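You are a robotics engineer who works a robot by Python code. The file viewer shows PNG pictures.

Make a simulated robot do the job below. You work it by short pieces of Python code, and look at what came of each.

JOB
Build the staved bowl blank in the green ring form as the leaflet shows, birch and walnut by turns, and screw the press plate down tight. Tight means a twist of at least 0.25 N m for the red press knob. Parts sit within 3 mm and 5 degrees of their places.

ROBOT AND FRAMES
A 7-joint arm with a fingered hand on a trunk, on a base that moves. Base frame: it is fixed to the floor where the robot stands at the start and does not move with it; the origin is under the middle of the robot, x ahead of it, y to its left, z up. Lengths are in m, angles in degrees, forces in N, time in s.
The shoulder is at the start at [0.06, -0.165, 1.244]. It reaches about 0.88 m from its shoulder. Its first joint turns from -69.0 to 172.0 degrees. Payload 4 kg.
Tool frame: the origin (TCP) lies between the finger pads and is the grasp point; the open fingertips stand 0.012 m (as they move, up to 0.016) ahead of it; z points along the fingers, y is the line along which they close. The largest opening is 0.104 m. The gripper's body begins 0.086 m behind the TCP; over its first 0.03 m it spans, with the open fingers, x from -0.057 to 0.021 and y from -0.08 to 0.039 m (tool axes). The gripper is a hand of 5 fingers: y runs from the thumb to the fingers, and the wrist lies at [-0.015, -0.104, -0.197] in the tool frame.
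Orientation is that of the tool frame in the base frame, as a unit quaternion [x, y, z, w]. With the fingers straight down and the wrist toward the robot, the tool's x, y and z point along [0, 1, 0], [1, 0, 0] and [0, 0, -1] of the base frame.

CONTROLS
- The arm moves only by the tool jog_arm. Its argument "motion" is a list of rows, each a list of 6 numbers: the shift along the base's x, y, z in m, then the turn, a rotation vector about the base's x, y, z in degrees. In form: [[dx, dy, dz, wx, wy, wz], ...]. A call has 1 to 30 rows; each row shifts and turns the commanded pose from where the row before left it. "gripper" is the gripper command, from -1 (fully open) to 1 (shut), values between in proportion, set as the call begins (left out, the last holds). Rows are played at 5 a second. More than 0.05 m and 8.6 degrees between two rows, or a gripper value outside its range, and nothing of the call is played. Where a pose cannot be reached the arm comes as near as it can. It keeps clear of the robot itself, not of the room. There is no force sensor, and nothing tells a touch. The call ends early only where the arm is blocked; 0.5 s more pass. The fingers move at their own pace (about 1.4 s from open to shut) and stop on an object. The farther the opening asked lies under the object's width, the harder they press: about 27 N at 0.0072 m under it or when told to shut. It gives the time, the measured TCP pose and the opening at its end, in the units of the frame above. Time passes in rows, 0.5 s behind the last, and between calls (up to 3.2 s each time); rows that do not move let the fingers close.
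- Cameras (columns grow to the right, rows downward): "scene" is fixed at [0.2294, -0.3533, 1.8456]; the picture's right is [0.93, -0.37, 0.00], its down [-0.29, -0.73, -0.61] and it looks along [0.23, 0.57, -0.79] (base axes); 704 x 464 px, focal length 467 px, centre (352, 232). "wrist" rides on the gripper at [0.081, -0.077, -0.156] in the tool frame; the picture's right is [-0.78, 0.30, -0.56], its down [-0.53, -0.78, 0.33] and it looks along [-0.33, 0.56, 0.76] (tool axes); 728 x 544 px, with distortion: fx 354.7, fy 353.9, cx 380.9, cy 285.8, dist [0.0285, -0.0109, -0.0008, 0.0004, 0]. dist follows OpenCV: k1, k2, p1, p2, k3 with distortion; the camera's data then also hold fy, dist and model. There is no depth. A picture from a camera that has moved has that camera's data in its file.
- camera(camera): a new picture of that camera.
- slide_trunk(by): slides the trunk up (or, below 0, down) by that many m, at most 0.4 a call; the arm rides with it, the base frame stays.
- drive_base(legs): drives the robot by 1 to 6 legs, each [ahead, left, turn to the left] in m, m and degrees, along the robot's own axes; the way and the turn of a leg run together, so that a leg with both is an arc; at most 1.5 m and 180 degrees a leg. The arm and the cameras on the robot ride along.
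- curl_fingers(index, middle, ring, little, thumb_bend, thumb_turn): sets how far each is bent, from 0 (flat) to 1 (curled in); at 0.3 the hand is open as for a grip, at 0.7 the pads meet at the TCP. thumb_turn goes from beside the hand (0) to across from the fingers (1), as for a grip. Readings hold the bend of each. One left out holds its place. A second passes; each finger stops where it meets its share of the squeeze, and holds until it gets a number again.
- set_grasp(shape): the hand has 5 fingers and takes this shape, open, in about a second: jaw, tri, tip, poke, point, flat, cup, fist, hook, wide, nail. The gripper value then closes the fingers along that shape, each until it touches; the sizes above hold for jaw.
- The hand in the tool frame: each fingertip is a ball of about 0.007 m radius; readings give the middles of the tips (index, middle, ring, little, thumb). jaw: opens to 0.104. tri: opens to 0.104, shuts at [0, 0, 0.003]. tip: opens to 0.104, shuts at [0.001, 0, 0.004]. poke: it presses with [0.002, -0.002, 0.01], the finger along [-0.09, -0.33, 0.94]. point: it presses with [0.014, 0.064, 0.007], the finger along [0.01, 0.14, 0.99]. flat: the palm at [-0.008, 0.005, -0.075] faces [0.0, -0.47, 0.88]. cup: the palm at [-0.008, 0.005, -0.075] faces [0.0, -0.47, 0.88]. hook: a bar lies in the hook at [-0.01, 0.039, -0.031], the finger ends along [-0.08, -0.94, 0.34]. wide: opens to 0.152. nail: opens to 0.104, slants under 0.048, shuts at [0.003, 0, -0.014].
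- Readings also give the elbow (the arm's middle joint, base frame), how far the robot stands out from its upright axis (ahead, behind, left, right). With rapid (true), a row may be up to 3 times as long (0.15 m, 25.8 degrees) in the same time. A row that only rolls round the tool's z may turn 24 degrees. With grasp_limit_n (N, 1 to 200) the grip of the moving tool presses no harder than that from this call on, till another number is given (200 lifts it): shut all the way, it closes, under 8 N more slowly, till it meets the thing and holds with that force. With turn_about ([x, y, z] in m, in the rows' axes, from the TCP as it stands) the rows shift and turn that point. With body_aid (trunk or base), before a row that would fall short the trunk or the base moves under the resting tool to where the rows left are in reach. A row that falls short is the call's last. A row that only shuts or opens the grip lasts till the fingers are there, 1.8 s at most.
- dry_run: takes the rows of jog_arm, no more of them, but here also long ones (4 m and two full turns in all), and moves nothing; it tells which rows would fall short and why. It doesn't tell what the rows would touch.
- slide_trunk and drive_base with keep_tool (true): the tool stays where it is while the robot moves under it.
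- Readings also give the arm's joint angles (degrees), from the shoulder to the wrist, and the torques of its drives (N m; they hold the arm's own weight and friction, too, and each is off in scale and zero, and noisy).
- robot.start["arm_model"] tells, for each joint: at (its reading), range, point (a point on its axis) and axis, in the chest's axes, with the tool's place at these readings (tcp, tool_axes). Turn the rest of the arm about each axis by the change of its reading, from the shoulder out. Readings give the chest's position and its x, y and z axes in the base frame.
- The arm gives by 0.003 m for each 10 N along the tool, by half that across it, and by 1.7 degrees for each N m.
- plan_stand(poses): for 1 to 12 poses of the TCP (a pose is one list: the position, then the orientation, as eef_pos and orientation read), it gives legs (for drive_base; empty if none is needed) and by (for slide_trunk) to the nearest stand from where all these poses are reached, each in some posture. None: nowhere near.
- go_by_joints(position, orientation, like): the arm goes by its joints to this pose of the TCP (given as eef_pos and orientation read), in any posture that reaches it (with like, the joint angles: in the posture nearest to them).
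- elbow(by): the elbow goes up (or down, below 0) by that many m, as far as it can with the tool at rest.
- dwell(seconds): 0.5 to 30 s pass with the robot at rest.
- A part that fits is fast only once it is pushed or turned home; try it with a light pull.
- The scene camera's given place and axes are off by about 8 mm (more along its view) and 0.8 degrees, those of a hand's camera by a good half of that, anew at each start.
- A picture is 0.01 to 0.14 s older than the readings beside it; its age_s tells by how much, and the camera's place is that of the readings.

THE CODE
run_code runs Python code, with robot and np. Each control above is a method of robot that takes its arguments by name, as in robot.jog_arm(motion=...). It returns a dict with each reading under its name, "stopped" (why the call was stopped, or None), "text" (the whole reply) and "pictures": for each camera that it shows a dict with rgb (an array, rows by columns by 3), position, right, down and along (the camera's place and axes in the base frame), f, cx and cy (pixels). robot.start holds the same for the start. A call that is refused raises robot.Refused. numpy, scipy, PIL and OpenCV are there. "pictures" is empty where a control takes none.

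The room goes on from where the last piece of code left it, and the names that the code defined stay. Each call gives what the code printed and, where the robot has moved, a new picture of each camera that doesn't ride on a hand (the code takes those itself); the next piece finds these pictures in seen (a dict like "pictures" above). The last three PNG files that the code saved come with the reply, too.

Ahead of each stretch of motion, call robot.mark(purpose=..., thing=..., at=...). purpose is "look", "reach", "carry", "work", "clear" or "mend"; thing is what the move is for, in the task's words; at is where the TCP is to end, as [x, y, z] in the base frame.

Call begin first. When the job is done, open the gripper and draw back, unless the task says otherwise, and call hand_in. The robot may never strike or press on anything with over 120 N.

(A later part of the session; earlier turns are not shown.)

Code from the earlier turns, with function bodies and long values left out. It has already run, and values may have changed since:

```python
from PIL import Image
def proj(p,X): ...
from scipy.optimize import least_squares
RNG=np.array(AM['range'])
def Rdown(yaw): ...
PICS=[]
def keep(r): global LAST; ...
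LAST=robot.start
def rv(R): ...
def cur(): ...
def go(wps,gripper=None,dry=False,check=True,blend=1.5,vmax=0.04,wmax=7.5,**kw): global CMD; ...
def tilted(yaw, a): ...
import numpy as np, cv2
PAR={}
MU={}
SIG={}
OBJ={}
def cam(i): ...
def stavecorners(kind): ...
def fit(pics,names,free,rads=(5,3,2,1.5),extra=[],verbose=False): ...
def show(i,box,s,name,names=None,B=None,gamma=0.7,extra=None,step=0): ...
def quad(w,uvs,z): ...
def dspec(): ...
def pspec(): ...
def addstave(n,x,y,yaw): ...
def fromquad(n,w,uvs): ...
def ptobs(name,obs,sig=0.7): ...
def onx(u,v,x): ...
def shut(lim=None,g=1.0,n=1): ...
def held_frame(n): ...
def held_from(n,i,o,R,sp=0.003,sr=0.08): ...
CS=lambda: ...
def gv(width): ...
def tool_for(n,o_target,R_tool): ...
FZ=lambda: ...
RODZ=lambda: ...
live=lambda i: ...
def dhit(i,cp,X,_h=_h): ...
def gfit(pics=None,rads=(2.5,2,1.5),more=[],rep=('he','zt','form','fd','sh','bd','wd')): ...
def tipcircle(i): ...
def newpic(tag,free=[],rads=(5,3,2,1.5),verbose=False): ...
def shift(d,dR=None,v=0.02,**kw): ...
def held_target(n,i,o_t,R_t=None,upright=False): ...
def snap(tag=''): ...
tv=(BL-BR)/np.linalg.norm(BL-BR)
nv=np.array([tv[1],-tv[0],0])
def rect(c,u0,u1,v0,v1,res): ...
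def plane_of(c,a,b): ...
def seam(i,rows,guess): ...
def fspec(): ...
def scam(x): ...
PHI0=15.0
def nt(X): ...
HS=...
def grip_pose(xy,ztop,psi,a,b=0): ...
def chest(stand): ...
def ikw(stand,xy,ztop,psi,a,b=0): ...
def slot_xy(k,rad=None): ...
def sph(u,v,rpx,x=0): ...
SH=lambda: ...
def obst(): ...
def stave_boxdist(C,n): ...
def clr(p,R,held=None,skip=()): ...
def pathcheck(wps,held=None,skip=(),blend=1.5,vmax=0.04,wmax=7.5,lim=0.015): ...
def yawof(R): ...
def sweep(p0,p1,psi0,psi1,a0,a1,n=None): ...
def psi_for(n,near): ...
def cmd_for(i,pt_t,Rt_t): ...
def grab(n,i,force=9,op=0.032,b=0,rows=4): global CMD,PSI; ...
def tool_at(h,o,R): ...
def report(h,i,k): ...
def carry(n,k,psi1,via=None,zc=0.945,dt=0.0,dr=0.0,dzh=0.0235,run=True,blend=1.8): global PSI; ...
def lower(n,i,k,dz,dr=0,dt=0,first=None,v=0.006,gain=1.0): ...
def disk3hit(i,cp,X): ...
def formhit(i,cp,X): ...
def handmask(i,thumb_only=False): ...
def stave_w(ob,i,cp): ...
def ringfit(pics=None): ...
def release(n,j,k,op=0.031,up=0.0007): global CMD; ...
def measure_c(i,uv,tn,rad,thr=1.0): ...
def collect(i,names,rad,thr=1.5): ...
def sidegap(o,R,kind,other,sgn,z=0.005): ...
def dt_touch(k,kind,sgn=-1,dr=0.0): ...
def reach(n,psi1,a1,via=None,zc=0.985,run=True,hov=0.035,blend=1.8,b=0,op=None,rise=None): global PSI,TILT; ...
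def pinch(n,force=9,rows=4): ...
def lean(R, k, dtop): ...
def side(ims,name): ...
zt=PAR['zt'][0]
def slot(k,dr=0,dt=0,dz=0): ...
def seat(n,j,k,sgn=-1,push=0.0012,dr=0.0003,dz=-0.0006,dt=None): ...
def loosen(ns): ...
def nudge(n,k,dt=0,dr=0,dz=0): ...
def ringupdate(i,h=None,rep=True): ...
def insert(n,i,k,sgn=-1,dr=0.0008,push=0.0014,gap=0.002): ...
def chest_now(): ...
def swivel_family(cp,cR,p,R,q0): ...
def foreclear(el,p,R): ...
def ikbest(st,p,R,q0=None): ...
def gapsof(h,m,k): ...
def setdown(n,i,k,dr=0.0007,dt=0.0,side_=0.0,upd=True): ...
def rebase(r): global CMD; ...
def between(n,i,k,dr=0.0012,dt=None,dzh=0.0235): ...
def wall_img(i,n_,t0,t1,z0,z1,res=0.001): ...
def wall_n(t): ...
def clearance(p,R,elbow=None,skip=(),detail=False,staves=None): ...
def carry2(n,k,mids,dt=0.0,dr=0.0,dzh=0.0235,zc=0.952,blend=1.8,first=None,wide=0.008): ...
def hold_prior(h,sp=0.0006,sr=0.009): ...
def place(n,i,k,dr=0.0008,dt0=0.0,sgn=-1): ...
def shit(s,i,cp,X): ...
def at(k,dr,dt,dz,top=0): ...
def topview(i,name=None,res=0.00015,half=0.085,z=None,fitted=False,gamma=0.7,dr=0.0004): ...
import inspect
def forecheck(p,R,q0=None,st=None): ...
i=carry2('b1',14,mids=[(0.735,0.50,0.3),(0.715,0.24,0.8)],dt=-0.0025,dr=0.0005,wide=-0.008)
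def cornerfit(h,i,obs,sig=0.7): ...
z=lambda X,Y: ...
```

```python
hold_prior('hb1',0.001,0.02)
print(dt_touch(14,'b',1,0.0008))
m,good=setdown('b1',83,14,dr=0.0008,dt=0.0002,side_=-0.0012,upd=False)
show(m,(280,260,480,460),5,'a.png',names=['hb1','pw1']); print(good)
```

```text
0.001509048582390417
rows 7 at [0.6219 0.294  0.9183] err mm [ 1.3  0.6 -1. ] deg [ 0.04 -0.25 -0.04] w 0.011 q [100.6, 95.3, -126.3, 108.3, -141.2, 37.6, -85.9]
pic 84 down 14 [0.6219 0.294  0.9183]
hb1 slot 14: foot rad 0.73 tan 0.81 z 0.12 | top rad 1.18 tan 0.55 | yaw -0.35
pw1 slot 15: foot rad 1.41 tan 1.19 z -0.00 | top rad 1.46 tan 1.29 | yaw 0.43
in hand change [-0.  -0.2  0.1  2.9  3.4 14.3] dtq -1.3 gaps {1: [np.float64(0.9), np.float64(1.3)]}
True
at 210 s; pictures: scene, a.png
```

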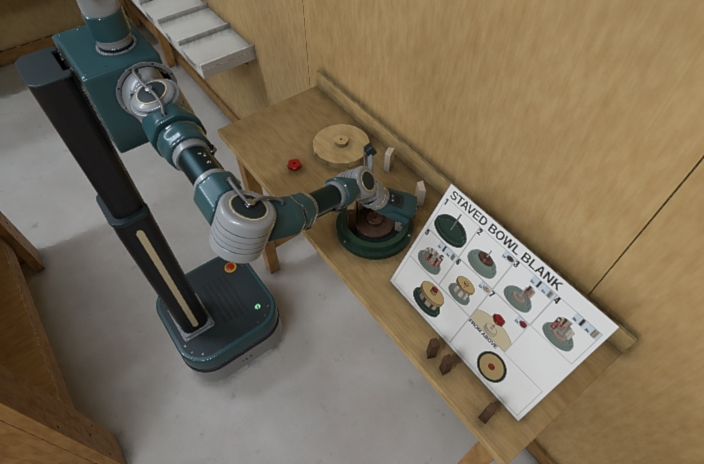

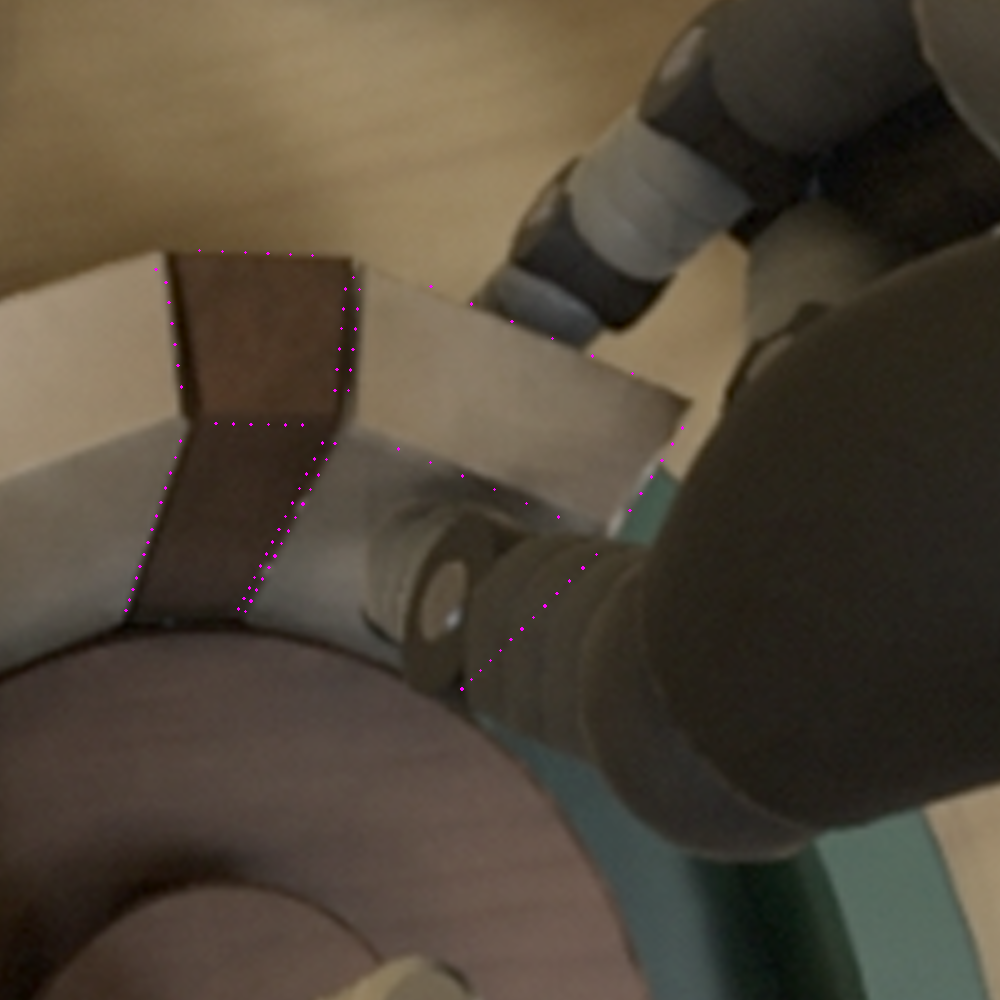

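```python
i=release('b1',m,14,up=0.0004); ringupdate(i); PSI=-30; TILT=20
kn=np.r_[0.44,0.635,zt+0.015]
def P_(n,psi,a): return grip_pose(PAR[n][:2],zt+SH(),psi_for(n,psi),a)
def S_(k,a,flip=0): o,R=slot(k); return grip_pose(o[:2],FZ()+SH(),PHI0+22.5*k-360+flip,a)
poses={'w6':P_('w6',-101,20),'w7':P_('w7',-84,12),'w8+':P_('w8',-155,0),'w8-':P_('w8',25,0),'b5':P_('b5',-46,10),'b6':P_('b6',-15,10),'b7':P_('b7',-30,5),
 's13':S_(13,20),'s12':S_(12,5),'s11':S_(11,12),'s10':S_(10,10),'s9':S_(9,0),'s9-':S_(9,0,180),'s8':S_(8,10),
 'plate':(np.r_[PAR['plate'],zt+0.035],Rdown(0)),'plateup':(np.r_[PAR['form'],zt+0.18],Rdown(-10)),'knob':(kn,Rdown(20)),'k+45':(np.r_[PAR['form'],zt+0.125],Rdown(45)),'k-90':(np.r_[PAR['form'],zt+0.125],Rdown(-90)),'k-180':(np.r_[PAR['form'],zt+0.125],Rdown(-180))}
import time; t0=time.time()
for st in [(0.14,0.12,0,1.245),(0.14,0.22,0,1.245),(0.08,0.18,0,1.245),(0.14,0.22,-12,1.245),(0.10,0.15,0,1.30)]:
    out={}
    for nme,(p,R) in poses.items():
        b=ikbest(st,p,R); out[nme]=None if b is None else int(b[1])
    print(st,out, round(time.time()-t0))
```

```text
pic 85 let go 14 [0.6215 0.2939 0.9184]
pw1 slot 15: foot rad 1.33 tan 1.18 z -0.00 | top rad 1.37 tan 1.26 | yaw 0.72
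pb1 slot 14: foot rad 1.60 tan 0.45 z -0.04 | top rad 1.69 tan 0.42 | yaw -0.51
w 0.0327
ring (rad,tan,yaw): 0:(1.7,0.4,-0.2) 1:(1.7,-0.3,-0.7) 2:(1.6,-0.6,0.2) 3:(1.4,-2.4,2.0) 4:(0.7,-0.8,-0.1) 5:(1.9,-0.2,-0.5) 6:(1.0,-0.6,-1.2) 7:(0.0,-0.9,2.9) 14:(1.7,0.6,-1.0) 15:(1.4,1.3,-0.2) disk [-1.4 -0.2]
(0.14, 0.12, 0, 1.245) {'w6': 10, 'w7': 14, 'w8+': 12, 'w8-': 16, 'b5': None, 'b6': 33, 'b7': 37, 's13': 23, 's12': 19, 's11': 17, 's10': 16, 's9': 20, 's9-': 17, 's8': 21, 'plate': None, 'plateup': 29, 'knob': None, 'k+45': 28, 'k-90': 13, 'k-180': 23} 2
(0.14, 0.22, 0, 1.245) {'w6': 15, 'w7': 23, 'w8+': 13, 'w8-': 45, 'b5': 10, 'b6': 30, 'b7': 34, 's13': 23, 's12': 19, 's11': 17, 's10': 17, 's9': 20, 's9-': 13, 's8': 21, 'plate': None, 'plateup': 23, 'knob': 5, 'k+45': 23, 'k-90': 16, 'k-180': 22} 4
(0.08, 0.18, 0, 1.245) {'w6': 15, 'w7': 22, 'w8+': 12, 'w8-': 32, 'b5': None, 'b6': 36, 'b7': 38, 's13': 27, 's12': 19, 's11': 16, 's10': 14, 's9': 16, 's9-': 22, 's8': 16, 'plate': None, 'plateup': 31, 'knob': None, 'k+45': 37, 'k-90': 13, 'k-180': 15} 8
(0.14, 0.22, -12, 1.245) {'w6': 16, 'w7': 24, 'w8+': 13, 'w8-': 38, 'b5': None, 'b6': 32, 'b7': 36, 's13': 27, 's12': 20, 's11': 18, 's10': 16, 's9': 18, 's9-': 20, 's8': 18, 'plate': None, 'plateup': 30, 'knob': None, 'k+45': 30, 'k-90': 15, 'k-180': 19} 9
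(0.1, 0.15, 0, 1.3) {'w6': 17, 'w7': 24, 'w8+': 17, 'w8-': 34, 'b5': None, 'b6': 31, 'b7': 36, 's13': 27, 's12': 19, 's11': 17, 's10': 16, 's9': 18, 's9-': 12, 's8': 18, 'plate': None, 'plateup': 31, 'knob': None, 'k+45': 29, 'k-90': 13, 'k-180': 20} 12
at 212 s; pictures: scene
```

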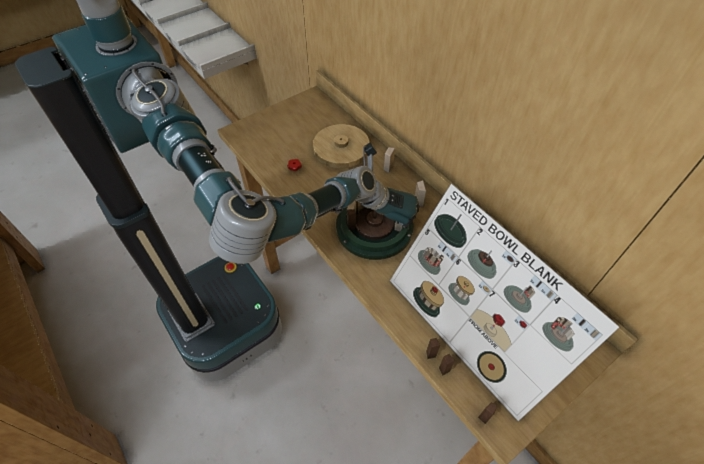

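```python
poses['plate']=(np.r_[PAR['plate'],zt+0.035],Rdown(45)); poses['knob']=(kn,Rdown(45)); poses['w8+']=P_('w8',-155,10)
for st in [(0.18,0.22,0,1.245),(0.18,0.27,0,1.245),(0.21,0.27,0,1.245),(0.20,0.32,0,1.245),(0.18,0.27,10,1.245),(0.18,0.24,15,1.245)]:
    out={}
    for nme,(p,R) in poses.items():
        b=ikbest(st,p,R); out[nme]=None if b is None else int(b[1])
    print(st,out, round(time.time()-t0))
print(RNG)
```

```text
(0.18, 0.22, 0, 1.245) {'w6': 13, 'w7': 17, 'w8+': 14, 'w8-': 40, 'b5': 14, 'b6': 27, 'b7': 32, 's13': 20, 's12': 18, 's11': 18, 's10': 18, 's9': 22, 's9-': 6, 's8': 24, 'plate': 14, 'plateup': 16, 'knob': 12, 'k+45': 15, 'k-90': 17, 'k-180': 25} 23
(0.18, 0.27, 0, 1.245) {'w6': 17, 'w7': 23, 'w8+': 16, 'w8-': 37, 'b5': 23, 'b6': 25, 'b7': 30, 's13': 19, 's12': 17, 's11': 17, 's10': 17, 's9': 20, 's9-': 6, 's8': 22, 'plate': 23, 'plateup': 12, 'knob': 19, 'k+45': 14, 'k-90': 17, 'k-180': 23} 25
(0.21, 0.27, 0, 1.245) {'w6': 13, 'w7': 19, 'w8+': 17, 'w8-': 32, 'b5': 24, 'b6': 22, 'b7': 28, 's13': 13, 's12': 17, 's11': 17, 's10': 18, 's9': 21, 's9-': None, 's8': 24, 'plate': 24, 'plateup': 6, 'knob': 17, 'k+45': 9, 'k-90': 18, 'k-180': 25} 28
(0.2, 0.32, 0, 1.245) {'w6': 20, 'w7': 24, 'w8+': 20, 'w8-': 34, 'b5': 28, 'b6': 22, 'b7': 27, 's13': 14, 's12': 15, 's11': 15, 's10': 16, 's9': 19, 's9-': 4, 's8': 21, 'plate': 29, 'plateup': 6, 'knob': 14, 'k+45': 11, 'k-90': 16, 'k-180': 22} 29
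(0.18, 0.27, 10, 1.245) {'w6': 15, 'w7': 21, 'w8+': 24, 'w8-': 26, 'b5': 27, 'b6': 22, 'b7': 27, 's13': 13, 's12': 14, 's11': 14, 's10': 16, 's9': 20, 's9-': None, 's8': 23, 'plate': 30, 'plateup': 6, 'knob': 18, 'k+45': 9, 'k-90': 15, 'k-180': 24} 32
(0.18, 0.24, 15, 1.245) {'w6': 11, 'w7': 16, 'w8+': 31, 'w8-': 19, 'b5': 26, 'b6': 22, 'b7': 27, 's13': 12, 's12': 14, 's11': 14, 's10': 16, 's9': 21, 's9-': None, 's8': 24, 'plate': 30, 'plateup': 5, 'knob': 19, 'k+45': 7, 'k-90': 15, 'k-180': 25} 34
[[ -66.  170.]
 [ -23.  147.]
 [-147.  147.]
 [   2.  144.]
 [-164.  164.]
 [-115.  115.]
 [-172.  172.]]
at 212 s; pictures: none, as the robot has not moved
```

```python
b=np.array(LAST['robot x, y, heading']); bn=nt(np.r_[b[:2],0])[0]; print(bn)
D=(0.16-bn[0])*nv+(0.28-bn[1])*tv
psi6=psi_for('w6',-101); g,Rg=grip_pose(PAR['w6'][:2],zt+SH(),psi6,20); pre=np.r_[g[:2],0.985]-D
p,R=cur()
wps=[(p+[0,0,0.025],R,0.02),(np.r_[p[:2],0.985],R,0.035),(np.r_[(0.62*nv+0.10*tv)[:2],0.99],tilted(-65,20)),(pre,Rg)]
print(pathcheck(wps,blend=1.8,lim=0.04))
for s in np.linspace(0,1,7): print(round(s,2),{k:round(v*1e3) for k,v in clr(pre+s*D,Rg).items() if v<0.07})
print({k:round(v*1e3,1) for k,v in clr(g,Rg,skip=['w6']).items() if v<0.07})
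forecheck(g,Rg,[60,60,-100,100,-100,90,-60],st=(0.16,0.28,0,1.245))
```

```text
[0.20643095 0.59540668]
path 14 rows; reach True  {'leaf': (np.float64(36.9), 0), 'rod': (np.float64(15.6), 0), 'pb4': (np.float64(17.4), 0), 'pw4': (np.float64(32.2), 0), 'pw1': (np.float64(9.1), 0), 'pb1': (np.float64(3.8), 0)}
(True, np.float64(0.0038346006318327203))
0.0 {'rod': 58, 'pb8': 68, 'pw2': 60}
0.17 {}
0.33 {}
0.5 {}
0.67 {}
0.83 {'w6': 66}
1.0 {'w6': 65, 'w7': 65}
{'leaf': np.float64(49.4), 'w7': np.float64(3.5)}
[ -21.   66.    3.  122. -157.  105.  -35.] el [ 0.23 -0.14  1.11] fore 130 marg 7
[ -21.   77.   -4.  122. -149.  100.  -24.] el [ 0.26 -0.15  1.17] fore 130 marg 15
[ -13.   84.  -16.  122. -144.   96.  -18.] el [ 0.28 -0.15  1.2 ] fore 130 marg 19
[  -0.   87.  -31.  122. -142.   94.  -15.] el [ 0.28 -0.15  1.22] fore 130 marg 21
[  13.   87.  -45.  122. -142.   93.  -14.] el [ 0.29 -0.15  1.22] fore 130 marg 22
[  27.   88.  -60.  122. -141.   93.  -14.] el [ 0.29 -0.15  1.22] fore 130 marg 22
[  41.   88.  -74.  122. -141.   92.  -13.] el [ 0.29 -0.15  1.23] fore 130 marg 22
[  55.   88.  -88.  122. -141.   92.  -13.] el [ 0.29 -0.15  1.23] fore 130 marg 22
[  69.   88. -102.  122. -140.   92.  -12.] el [ 0.29 -0.15  1.23] fore 130 marg 22
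[  83.   88. -117.  122. -140.   91.  -12.] el [ 0.29 -0.15  1.23] fore 130 marg 22
[  97.   88. -131.  122. -140.   91.  -12.] el [ 0.3  -0.15  1.24] fore 130 marg 16
[ 109.   87. -143.  122. -139.   90.  -11.] el [ 0.3  -0.15  1.24] fore 130 marg 4
at 212 s; pictures: scene
```

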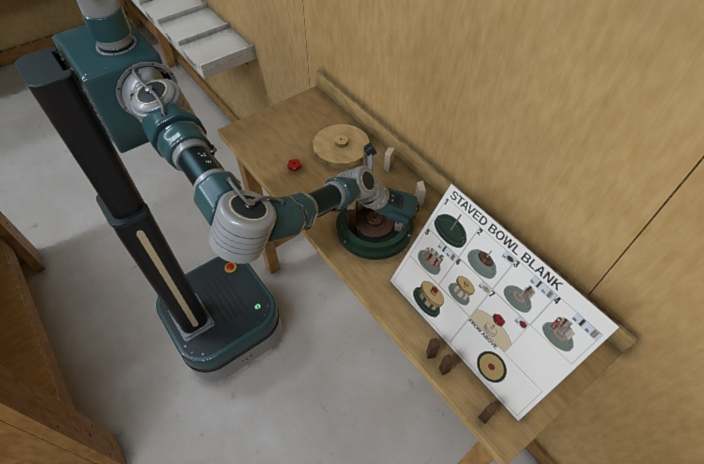

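```python
robot.mark(purpose='reach',thing='walnut stave',at=g.tolist())
r=go(wps,check=False,blend=1.8,gripper=gv(0.029))
hd=np.radians(LAST['robot x, y, heading'][2]); leg=[float(D[0]*np.cos(hd)+D[1]*np.sin(hd)),float(-D[0]*np.sin(hd)+D[1]*np.cos(hd)),0.0]; print(leg)
r=keep(robot.drive_base(legs=[leg])); CMD=None; PSI=psi6; TILT=20; print(r['text'])
i,sd,B=newpic('over w6',[]); show(i,(0,0,728,544),2,'a.png',names=['w6','w7','w8'])
```

```text
rows 14 at [0.5034 0.267  0.9849] err mm [ 1.2  1.6 -0.1] deg [-0.1  -0.11 -0.18] w 0.0264 q [100.3, 94.3, -116.1, 130.0, -133.9, 104.3, -22.1]
[-0.046988983104139466, -0.315324026016309, 0.0]
t: 218.3
eef_pos: [0.5383, -0.0491, 0.9851]
orientation: [0.981, -0.084, 0.173, 0.016]
gripper_width: 0.0264
shape: tip
bend: [0.58, 0.93, 0.95, 0.96, 0.59, 1.0]
fingertips: [[-0.0001, 0.0212, 0.0039], [-0.009, -0.004, -0.0469], [-0.0249, -0.0075, -0.0547], [-0.0362, -0.0084, -0.0614], [0.0008, -0.0224, 0.0028]]
joint angles: [100.3, 94.3, -116.0, 130.2, -133.8, 104.4, -22.1]
joint torques: [4.87, -3.12, 6.09, 0.81, -0.79, 0.62, -0.11]
elbow: [0.2685, -0.1627, 1.2346]
trunk travel left (down, up): [-0.739, 0.171]
robot x, y, heading: [0.0868, 0.3113, 15.1]
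stands out: [0.369, 0.24, 0.24, 0.578]
chest position: [0.0879, 0.3069, 1.244]
chest axes: [[0.9659, 0.259, -0.001], [-0.259, 0.9659, 0.0034], [0.0018, -0.003, 1.0]]
pic 86 over w6 [ 0.5383 -0.0491  0.9851]
at 218 s; pictures: scene, a.png
```

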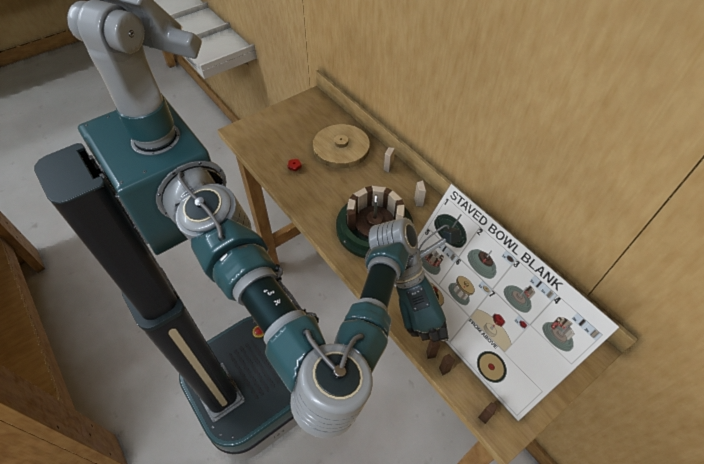

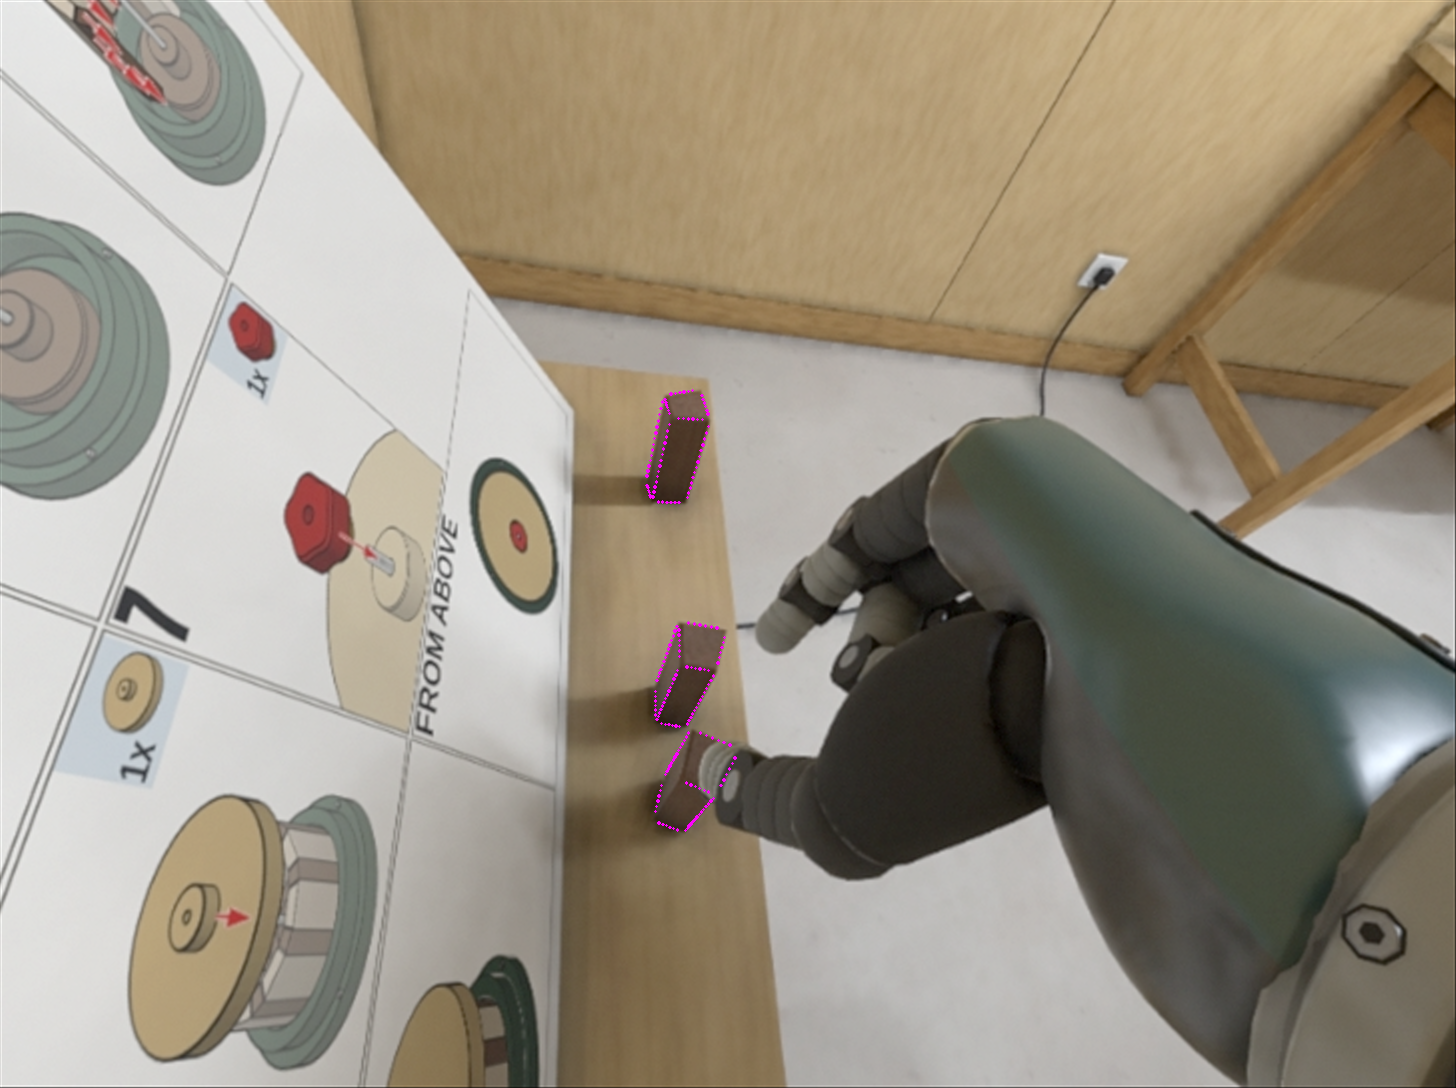

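```python
ws=['w6','w7','w8']; old={n:PAR[n].copy() for n in ws}
for n in ws: MU[n]=PAR[n].copy(); SIG[n][:]=[0.002,0.002,0.05]
fit([i],ws,ws,rads=(4,3,2,1.5),verbose=True)
for n in ws: print(n,((PAR[n]-old[n])*[1e3,1e3,57.3]).round(1))
PSI=psi_for('w6',PSI); g,Rg=grip_pose(PAR['w6'][:2],zt+SH(),PSI,TILT); p,R=cmd_for(i,g,Rg) if PICS[i].get('cmd') is not None else (g,Rg)
print(p-g)
r=go([(g+[0,0,0.032],Rg,0.025)],check=True)
i,sd,B=newpic('hover w6',[]); old={n:PAR[n].copy() for n in ws}
for n in ws: MU[n]=PAR[n].copy()
fit([i],ws,ws,rads=(4,3,2,1.5),verbose=True)
for n in ws: print(n,((PAR[n]-old[n])*[1e3,1e3,57.3]).round(1))
show(i,(280,230,480,450),5,'a.png',names=ws)
g,Rg=grip_pose(PAR['w6'][:2],zt+SH(),psi_for('w6',PSI),TILT); print({k:round(v*1e3,1) for k,v in clr(g,Rg,skip=['w6']).items() if v<0.07}); print(HS[:12])
```

```text
86 w6 41 / 45 med 0.13 | 86 w7 78 / 78 med 0.15 | 86 w8 78 / 78 med 0.12 | 
w6 [-0.1 -0.2 -0.7]
w7 [ 0.   0.  -0.2]
w8 [-0.   0.1 -1.9]
[ 0.00024606  0.00006772 -0.00098394]
rows 4 at [ 0.5371 -0.0527  0.9327] err mm [-0.1 -1.2  0.7] deg [-0.    0.11  0.1 ] w 0.0264 q [93.8, 91.2, -120.5, 126.7, -137.8, 97.4, -15.1]
pic 87 hover w6 [ 0.5371 -0.0527  0.9327]
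87 w6 54 / 58 med 0.17 | 87 w7 78 / 78 med 0.19 | 87 w8 78 / 78 med 0.11 | 
w6 [ 0.  -0.1 -0.2]
w7 [-0.   0.   0.2]
w8 [ 0.   0.4 -0.4]
{'leaf': np.float64(49.3), 'w7': np.float64(4.0)}
[[ 0.      0.024   0.004   0.007 ]
 [ 0.002   0.03   -0.012   0.009 ]
 [ 0.004   0.036  -0.036   0.0105]
 [ 0.005   0.03   -0.055   0.012 ]
 [ 0.003   0.018  -0.078   0.02  ]
 [-0.011   0.026  -0.032   0.01  ]
 [-0.011   0.002  -0.034   0.009 ]
 [-0.028   0.022  -0.037   0.01  ]
 [-0.028  -0.002  -0.04    0.009 ]
 [-0.046   0.016  -0.047   0.01  ]
 [-0.02    0.018  -0.078   0.02  ]
 [-0.04    0.01   -0.082   0.019 ]]
at 220 s; pictures: scene, a.png
```

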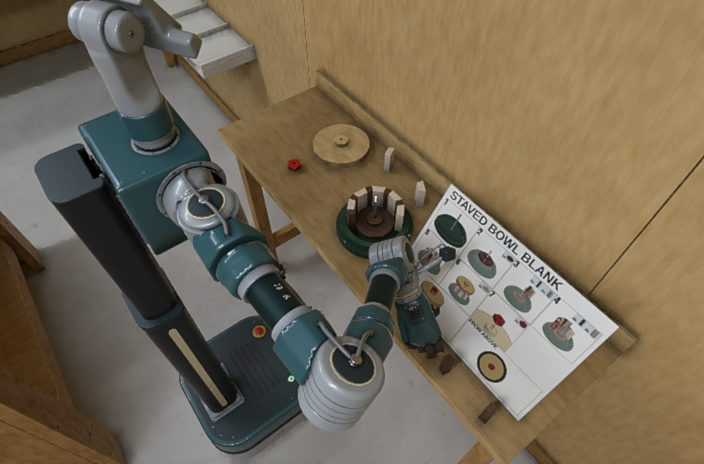

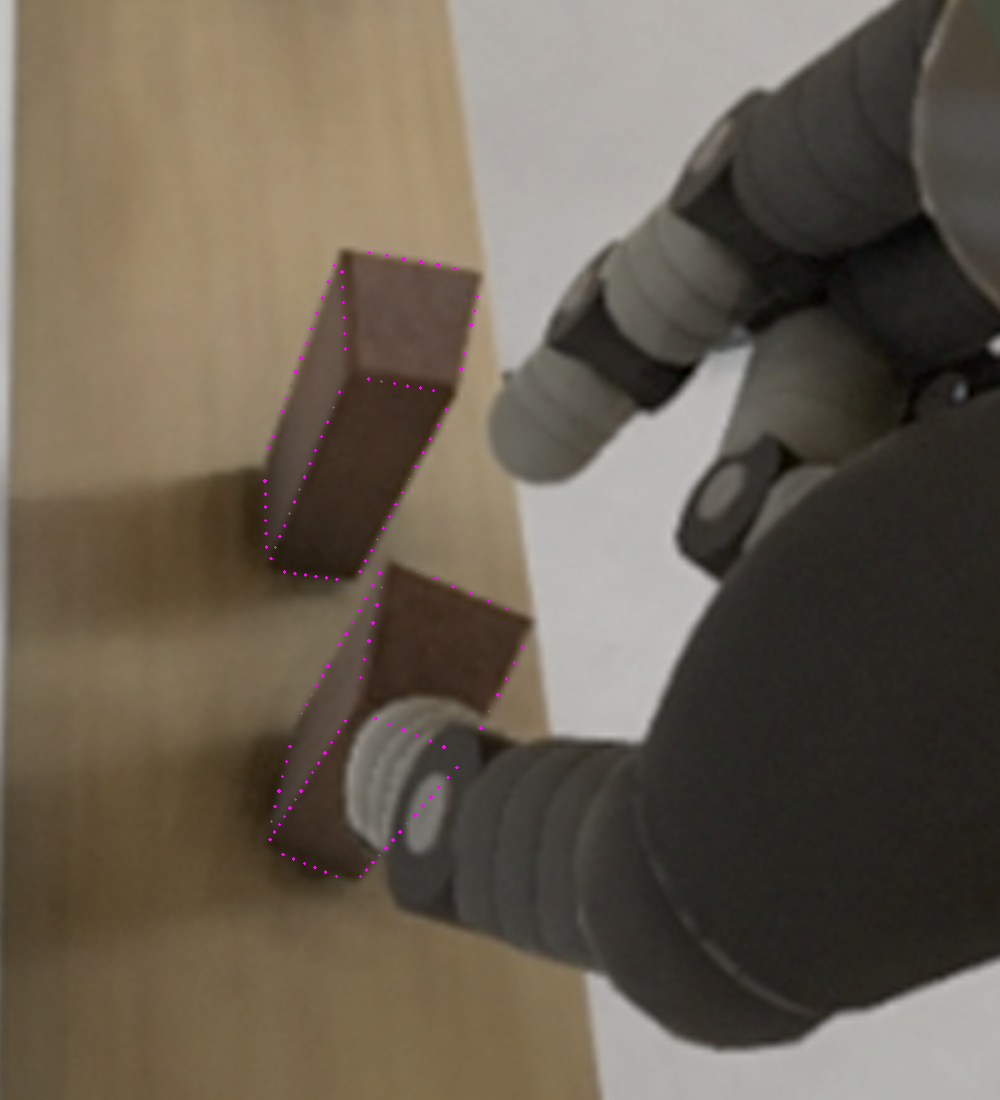

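```python
j=grab('w6',i,op=0.029); k_=pinch('w6',force=10); show(k_,(280,230,480,450),4,'a.png',names=['hw6','w7'])
old=PAR['w7'].copy(); fit([k_],['w7'],['w7'],rads=(3,2,1.5),verbose=True); print(((PAR['w7']-old)*[1e3,1e3,57.3]).round(1))
ph,Rh=tool_at('hw6',*slot(13)); print({k:round(v*1e3,1) for k,v in clr(ph,Rh,held='hw6').items() if v<0.05})
```

```text
rows 5 at [ 0.5394 -0.0509  0.9   ] err mm [ 1.2 -0.9  0.7] deg [-0.19  0.06 -0.05] w 0.0264 q [89.7, 87.5, -122.8, 123.6, -139.1, 93.4, -10.0]
pic 88 at w6 [ 0.5394 -0.0509  0.9   ]
grip error mm (tool) [-0.5  0.1 -0.5] [-0.0001, 0.0212, 0.0039] [0.0008, -0.0224, 0.0028]
t 222.8 w 0.0129 tips [0.0001, 0.0131, 0.0038] [0.0001, -0.0159, 0.0028] bend [0.64, 1.0, 1.0, 1.0, 0.64, 1.0]
pic 89 pinch w6 [ 0.5395 -0.0508  0.9002]
89 hw6 53 / 57 med 0.19 | 
moved mm [0.23 0.59 0.01] deg [ 0.84 -0.39  0.79]
89 w7 78 / 78 med 0.17 | 
[-0.  -0.1 -0. ]
{'leaf': np.float64(46.0), 'rod': np.float64(13.4), 'pb4': np.float64(30.3), 'pw4': np.float64(46.8), 'pw1': np.float64(18.4), 'pb1': np.float64(5.3), 'h-pb4': np.float64(39.9), 'h-pw1': np.float64(29.3), 'h-pb1': np.float64(0.9), 'h-ring': np.float64(0.3)}
at 223 s; pictures: scene, a.png
```

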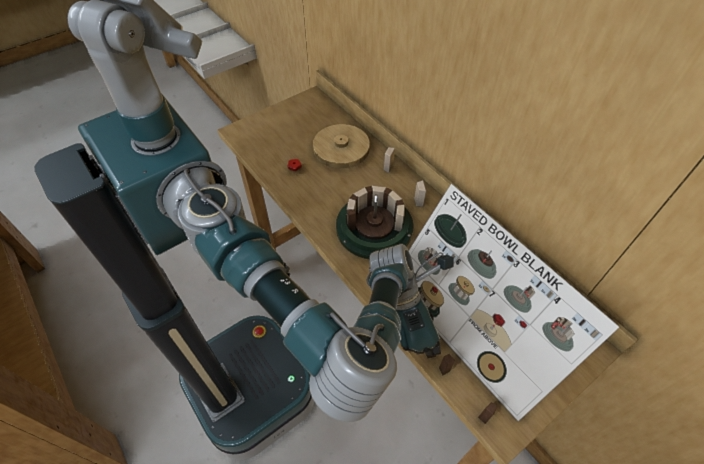

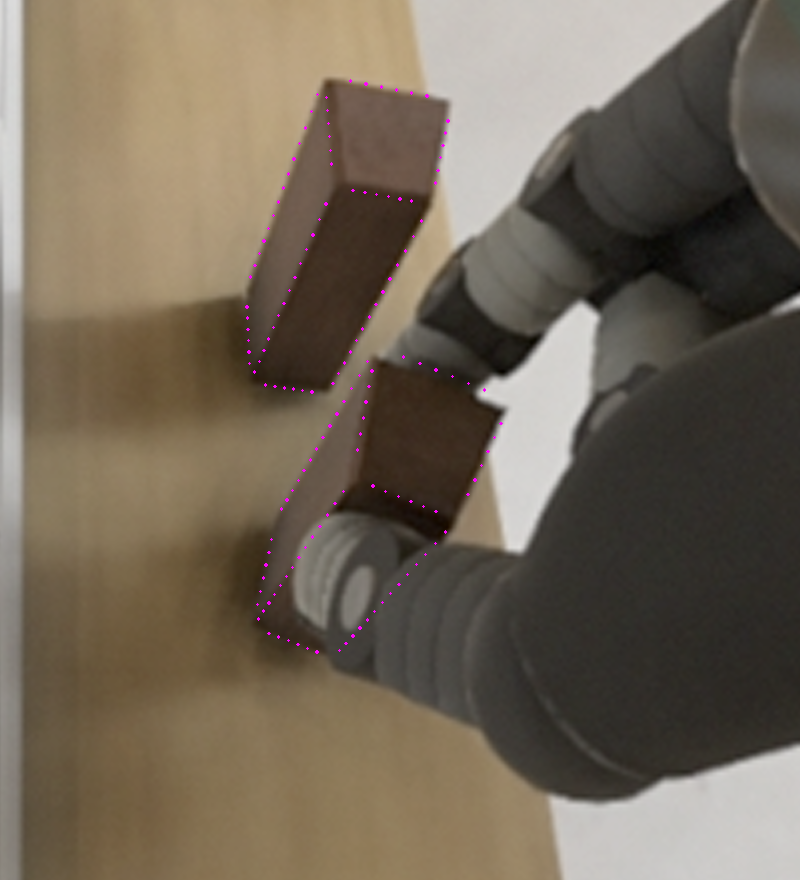

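```python
z=lambda X,Y:(280+X/4,230+Y/4)
cornerfit('hw6',89,[(2,1,z(374,356)),(1,1,z(507,408)),(3,1,z(344,490)),(0,1,z(448,532)),(3,0,z(255,623)),(0,0,z(328,656))])
hold_prior('hw6',0.0008,0.015); fit([89],['hw6'],['hw6'],rads=(1.5,1.2),verbose=True); o2,R2=OBJ['hw6'].frame(89); o,R=OBJ['w6'].frame(88); print((o2-o)*1e3,rv(R2@R.T)); show(89,(280,230,480,450),4,'b.png',names=['hw6']); hold_prior('hw6',0.002,0.03)
i=carry2('w6',13,mids=[(0.525,-0.06,0.15),(0.585,0.07,0.7)],dt=-0.0025,dr=0.0005,wide=-0.008,zc=0.93)
if i is not None:
    PSI=-52.5; TILT=20; ringupdate(i,'hw6'); report('hw6',i,13); print(gapsof('hw6',i,13)); show(i,(250,230,480,450),4,'a.png',names=['hw6','pb1','pw1'])
```

```text
[-0.5 -0.4  0.1  0.7  0.1 -0.3  0.3 -0.  -0.8  0.1  0.8 -0.1] [  0.2   0.5   0.1 -34.   -0.8  -0.9]
89 hw6 52 / 54 med 0.20 | 
[ 0.3389237   0.45775198 -0.02048207] [-0.37300321 -0.1775889   0.42411524]
path 16 rows; reach True  {'w7': (np.float64(3.4), 0), 'pb1': (np.float64(10.5), 15), 'h-pb1': (np.float64(3.4), 15), 'h-ring': (np.float64(5.3), 15)}
rows 16 at [0.6046 0.274  0.9417] err mm [2.3 0.3 0.1] deg [-0.07  0.09  0.07] w 0.0129 q [93.5, 43.6, -117.8, 123.7, -133.8, 94.9, -16.2]
pic 90 over slot 13 [0.6046 0.274  0.9417]
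hw6 slot 13: foot rad 0.89 tan 0.04 z 25.09 | top rad 1.59 tan -1.72 | yaw -4.15
in hand change [ 2.2 -0.7  0.  -3.5 26.2 36.9]
ring (rad,tan,yaw): 0:(1.6,0.5,0.0) 1:(1.9,-1.0,0.1) 2:(1.8,-0.6,0.4) 3:(1.4,-2.4,2.0) 4:(0.7,-0.8,-0.1) 5:(1.9,-0.2,-0.5) 6:(1.0,-0.6,-1.2) 7:(0.0,-0.9,2.9) 14:(1.6,0.4,-1.1) 15:(1.5,1.4,-0.3) disk [-1.3  0.2]
hw6 slot 13: foot rad 0.88 tan -0.06 z 25.09 | top rad 1.67 tan -1.69 | yaw -4.07
{1: [np.float64(1.3), np.float64(2.7)]}
at 226 s; pictures: scene, b.png, a.png
```

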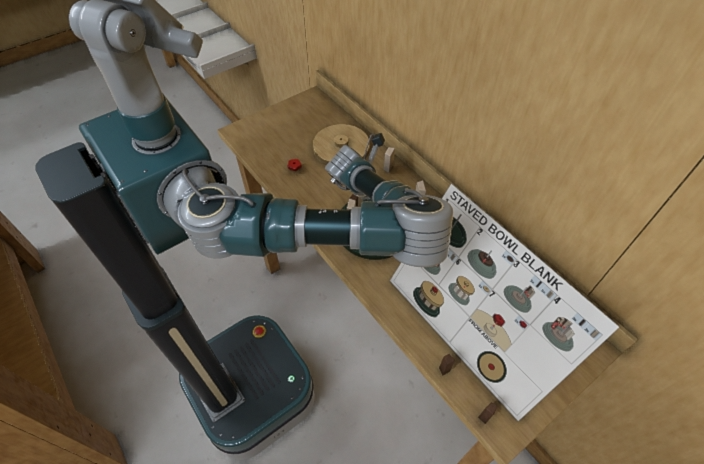

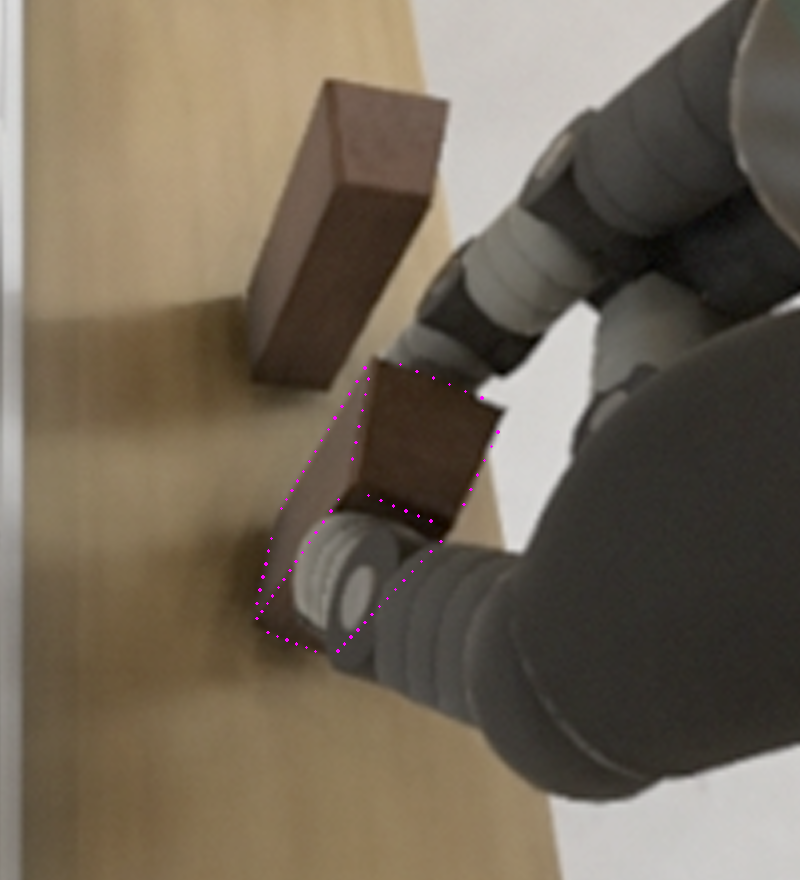

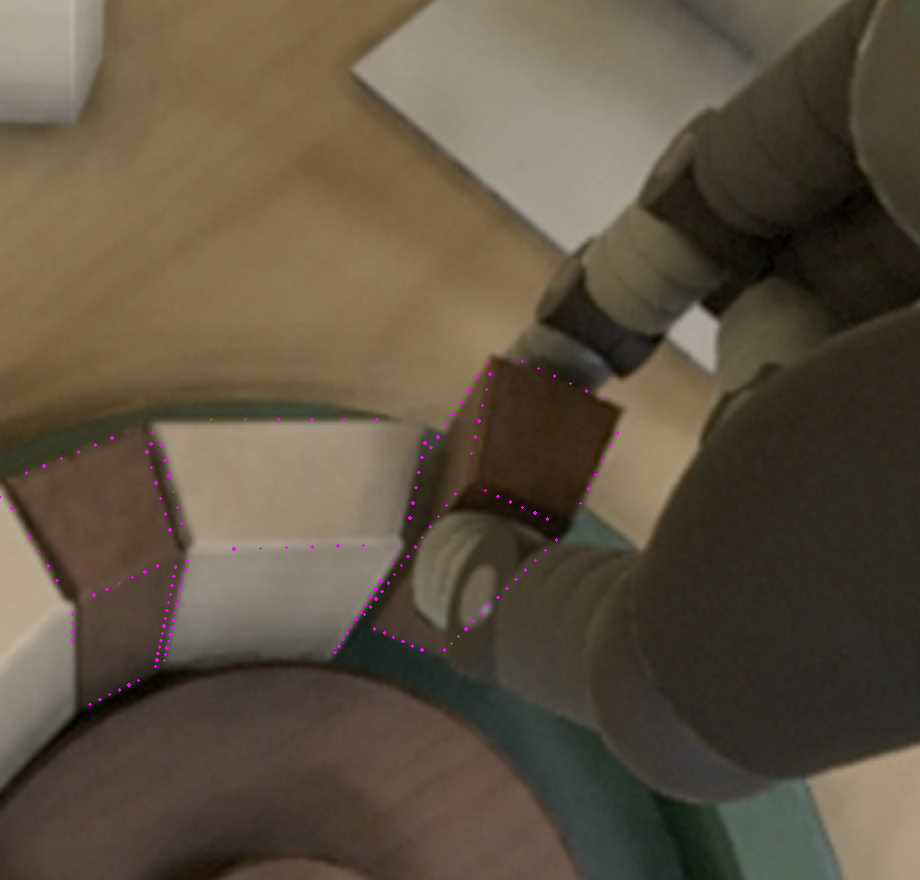

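```python
el=np.array(LAST['elbow']); print(el,nt(el),foreclear(el,*cur()))
p,R=held_target('hw6',i,*slot(13,0.0008,0,0)); forecheck(p,R)
if foreclear(el,*cur())>0.04:
    m,good=place('w6',i,13,dr=0.0009,dt0=0.0001,sgn=1)
    show(len(PICS)-1,(250,230,480,450),4,'a.png',names=['pw6','pb1','pw1'] if good else ['hw6','pb1'])
```

```text
[0.4912 0.0204 1.2506] [[ 0.48030112 -0.10490204]] 0.15607941290215038
[  51.   47.  -73.  122. -158.  108.  -45.] el [ 0.43 -0.01  1.09] fore 140 marg 6
[  62.   48.  -86.  122. -152.  104.  -37.] el [ 0.45 -0.01  1.13] fore 141 marg 11
[  73.   48.  -99.  122. -146.  100.  -30.] el [ 0.47 -0.    1.17] fore 142 marg 15
[  84.   46. -112.  122. -141.   95.  -23.] el [0.49 0.01 1.21] fore 145 marg 20
[  95.   42. -125.  122. -137.   89.  -16.] el [0.5  0.03 1.25] fore 146 marg 22
[ 104.   35. -137.  122. -132.   82.   -9.] el [0.5  0.06 1.3 ] fore 149 marg 10
ring (rad,tan,yaw): 0:(1.5,0.6,0.2) 1:(1.9,-1.0,0.4) 2:(1.9,-0.6,0.6) 3:(1.4,-2.4,2.0) 4:(0.7,-0.8,-0.1) 5:(1.9,-0.2,-0.5) 6:(1.0,-0.6,-1.2) 7:(0.0,-0.9,2.9) 14:(1.6,0.4,-1.2) 15:(1.6,1.5,-0.3) disk [-1.3  0.5]
hw6 slot 13: foot rad 0.87 tan -0.05 z 25.11 | top rad 1.68 tan -1.68 | yaw -4.18
touch at 1.0 aim 0.1
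rows 9 at [0.6051 0.274  0.9167] err mm [ 1.8 -1.1  0.6] deg [ 0.27 -0.13 -0.08] w 0.0132 q [91.3, 43.1, -120.1, 122.2, -138.1, 91.8, -18.5]
pic 91 down 13 [0.6051 0.274  0.9167]
hw6 slot 13: foot rad 1.57 tan 0.05 z 0.47 | top rad 1.45 tan -0.57 | yaw -0.45
pb1 slot 14: foot rad 1.55 tan 0.51 z -0.08 | top rad 1.56 tan 0.52 | yaw -0.62
in hand change [ 0.7  0.1  0.  -3.4  4.7  3.6] dtq -1.5 gaps {1: [np.float64(1.1), np.float64(1.6)]}
pic 92 let go 13 [0.6054 0.2754 0.9159]
pb1 slot 14: foot rad 1.53 tan 0.52 z -0.08 | top rad 1.53 tan 0.51 | yaw -0.60
pw6 slot 13: foot rad 0.82 tan 1.43 z -0.05 | top rad 0.79 tan 1.55 | yaw 0.67
w 0.0305
ring (rad,tan,yaw): 0:(1.6,0.7,-0.2) 1:(1.9,-1.1,0.8) 2:(1.9,-0.7,0.5) 3:(1.4,-2.4,2.0) 4:(0.7,-0.8,-0.1) 5:(1.9,-0.2,-0.5) 6:(1.0,-0.6,-1.2) 7:(0.0,-0.9,2.9) 13:(0.7,1.6,-0.4) 14:(1.5,0.5,-1.1) 15:(1.6,1.5,-0.4) disk [-1.2  0.5]
at 230 s; pictures: scene, a.png
```

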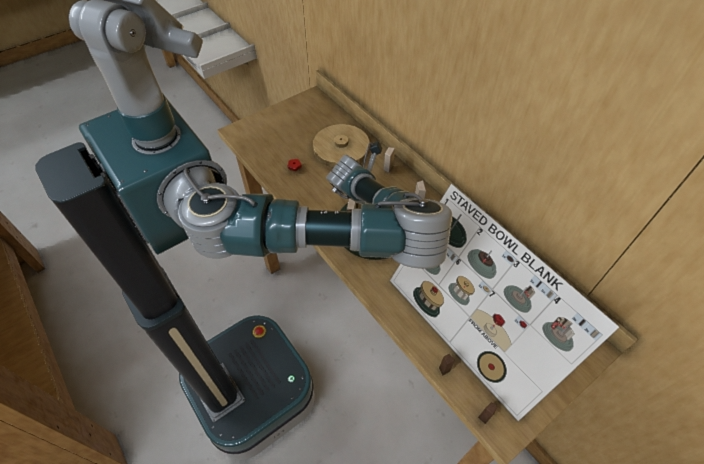

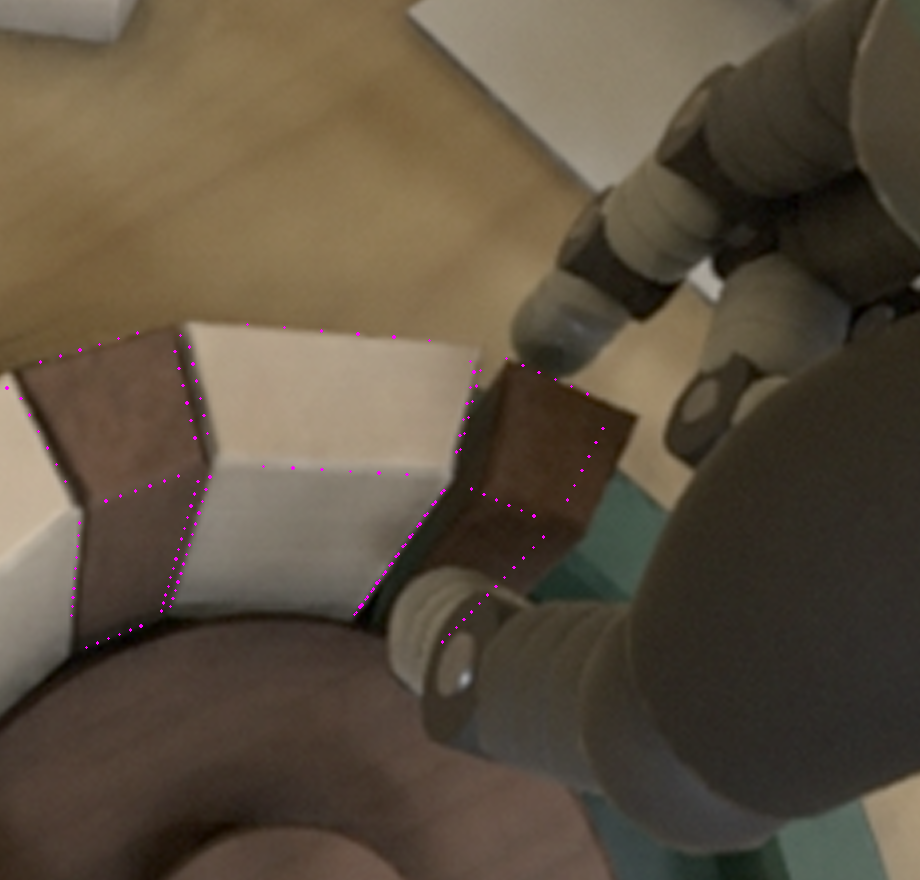

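```python
show(91,(310,280,450,420),7,'a.png',names=['hw6','pb1'])
def cornerfit_p(pn,i,obs,sig=0.7,tilt=0.004):
    K=stavecorners(OBJ[pn].kind); x0=PAR[pn].copy()
    def f(x):
        PAR[pn]=x; o,R=OBJ[pn].frame(i); P=np.array([o+R@np.r_[K[c],s*SH()] for c,s,_ in obs])
        return np.r_[((proj(cam(i),P)-np.array([u for _,_,u in obs]))/sig).ravel(),x/np.array([.01,.01,.0002,tilt,tilt,.3])]
    s=least_squares(f,x0,x_scale=[.001]*3+[.01]*3); PAR[pn]=s.x; MU[pn]=s.x.copy(); MU[pn][2:5]=0; print((s.fun[:-6]*sig).round(1),(s.x*1e3).round(1))
z=lambda X,Y:(250+X/4,230+Y/4)
cornerfit_p('pw6',92,[(2,1,z(510,358)),(1,1,z(640,415)),(0,1,z(585,537)),(3,1,z(482,495))])
ringupdate(92); show(92,(310,280,450,420),7,'b.png',names=['pw6','pb1']); topview(92,'c.png')
```

```text
[-0.7  0.2  0.5  0.3  0.3 -0.  -0.1 -0.4] [ 0.9 -2.4 -0.   0.2 -0.2 31.2]
ring (rad,tan,yaw): 0:(1.6,0.7,-0.4) 1:(1.9,-1.1,1.1) 2:(1.9,-0.7,0.4) 3:(1.4,-2.4,2.0) 4:(0.7,-0.8,-0.1) 5:(1.9,-0.2,-0.5) 6:(1.0,-0.6,-1.2) 7:(0.0,-0.9,2.9) 13:(0.9,-2.2,3.6) 14:(1.5,0.5,-1.1) 15:(1.6,1.4,-0.4) disk [-1.1  0.5]
at 230 s; pictures: a.png, b.png, c.png
```

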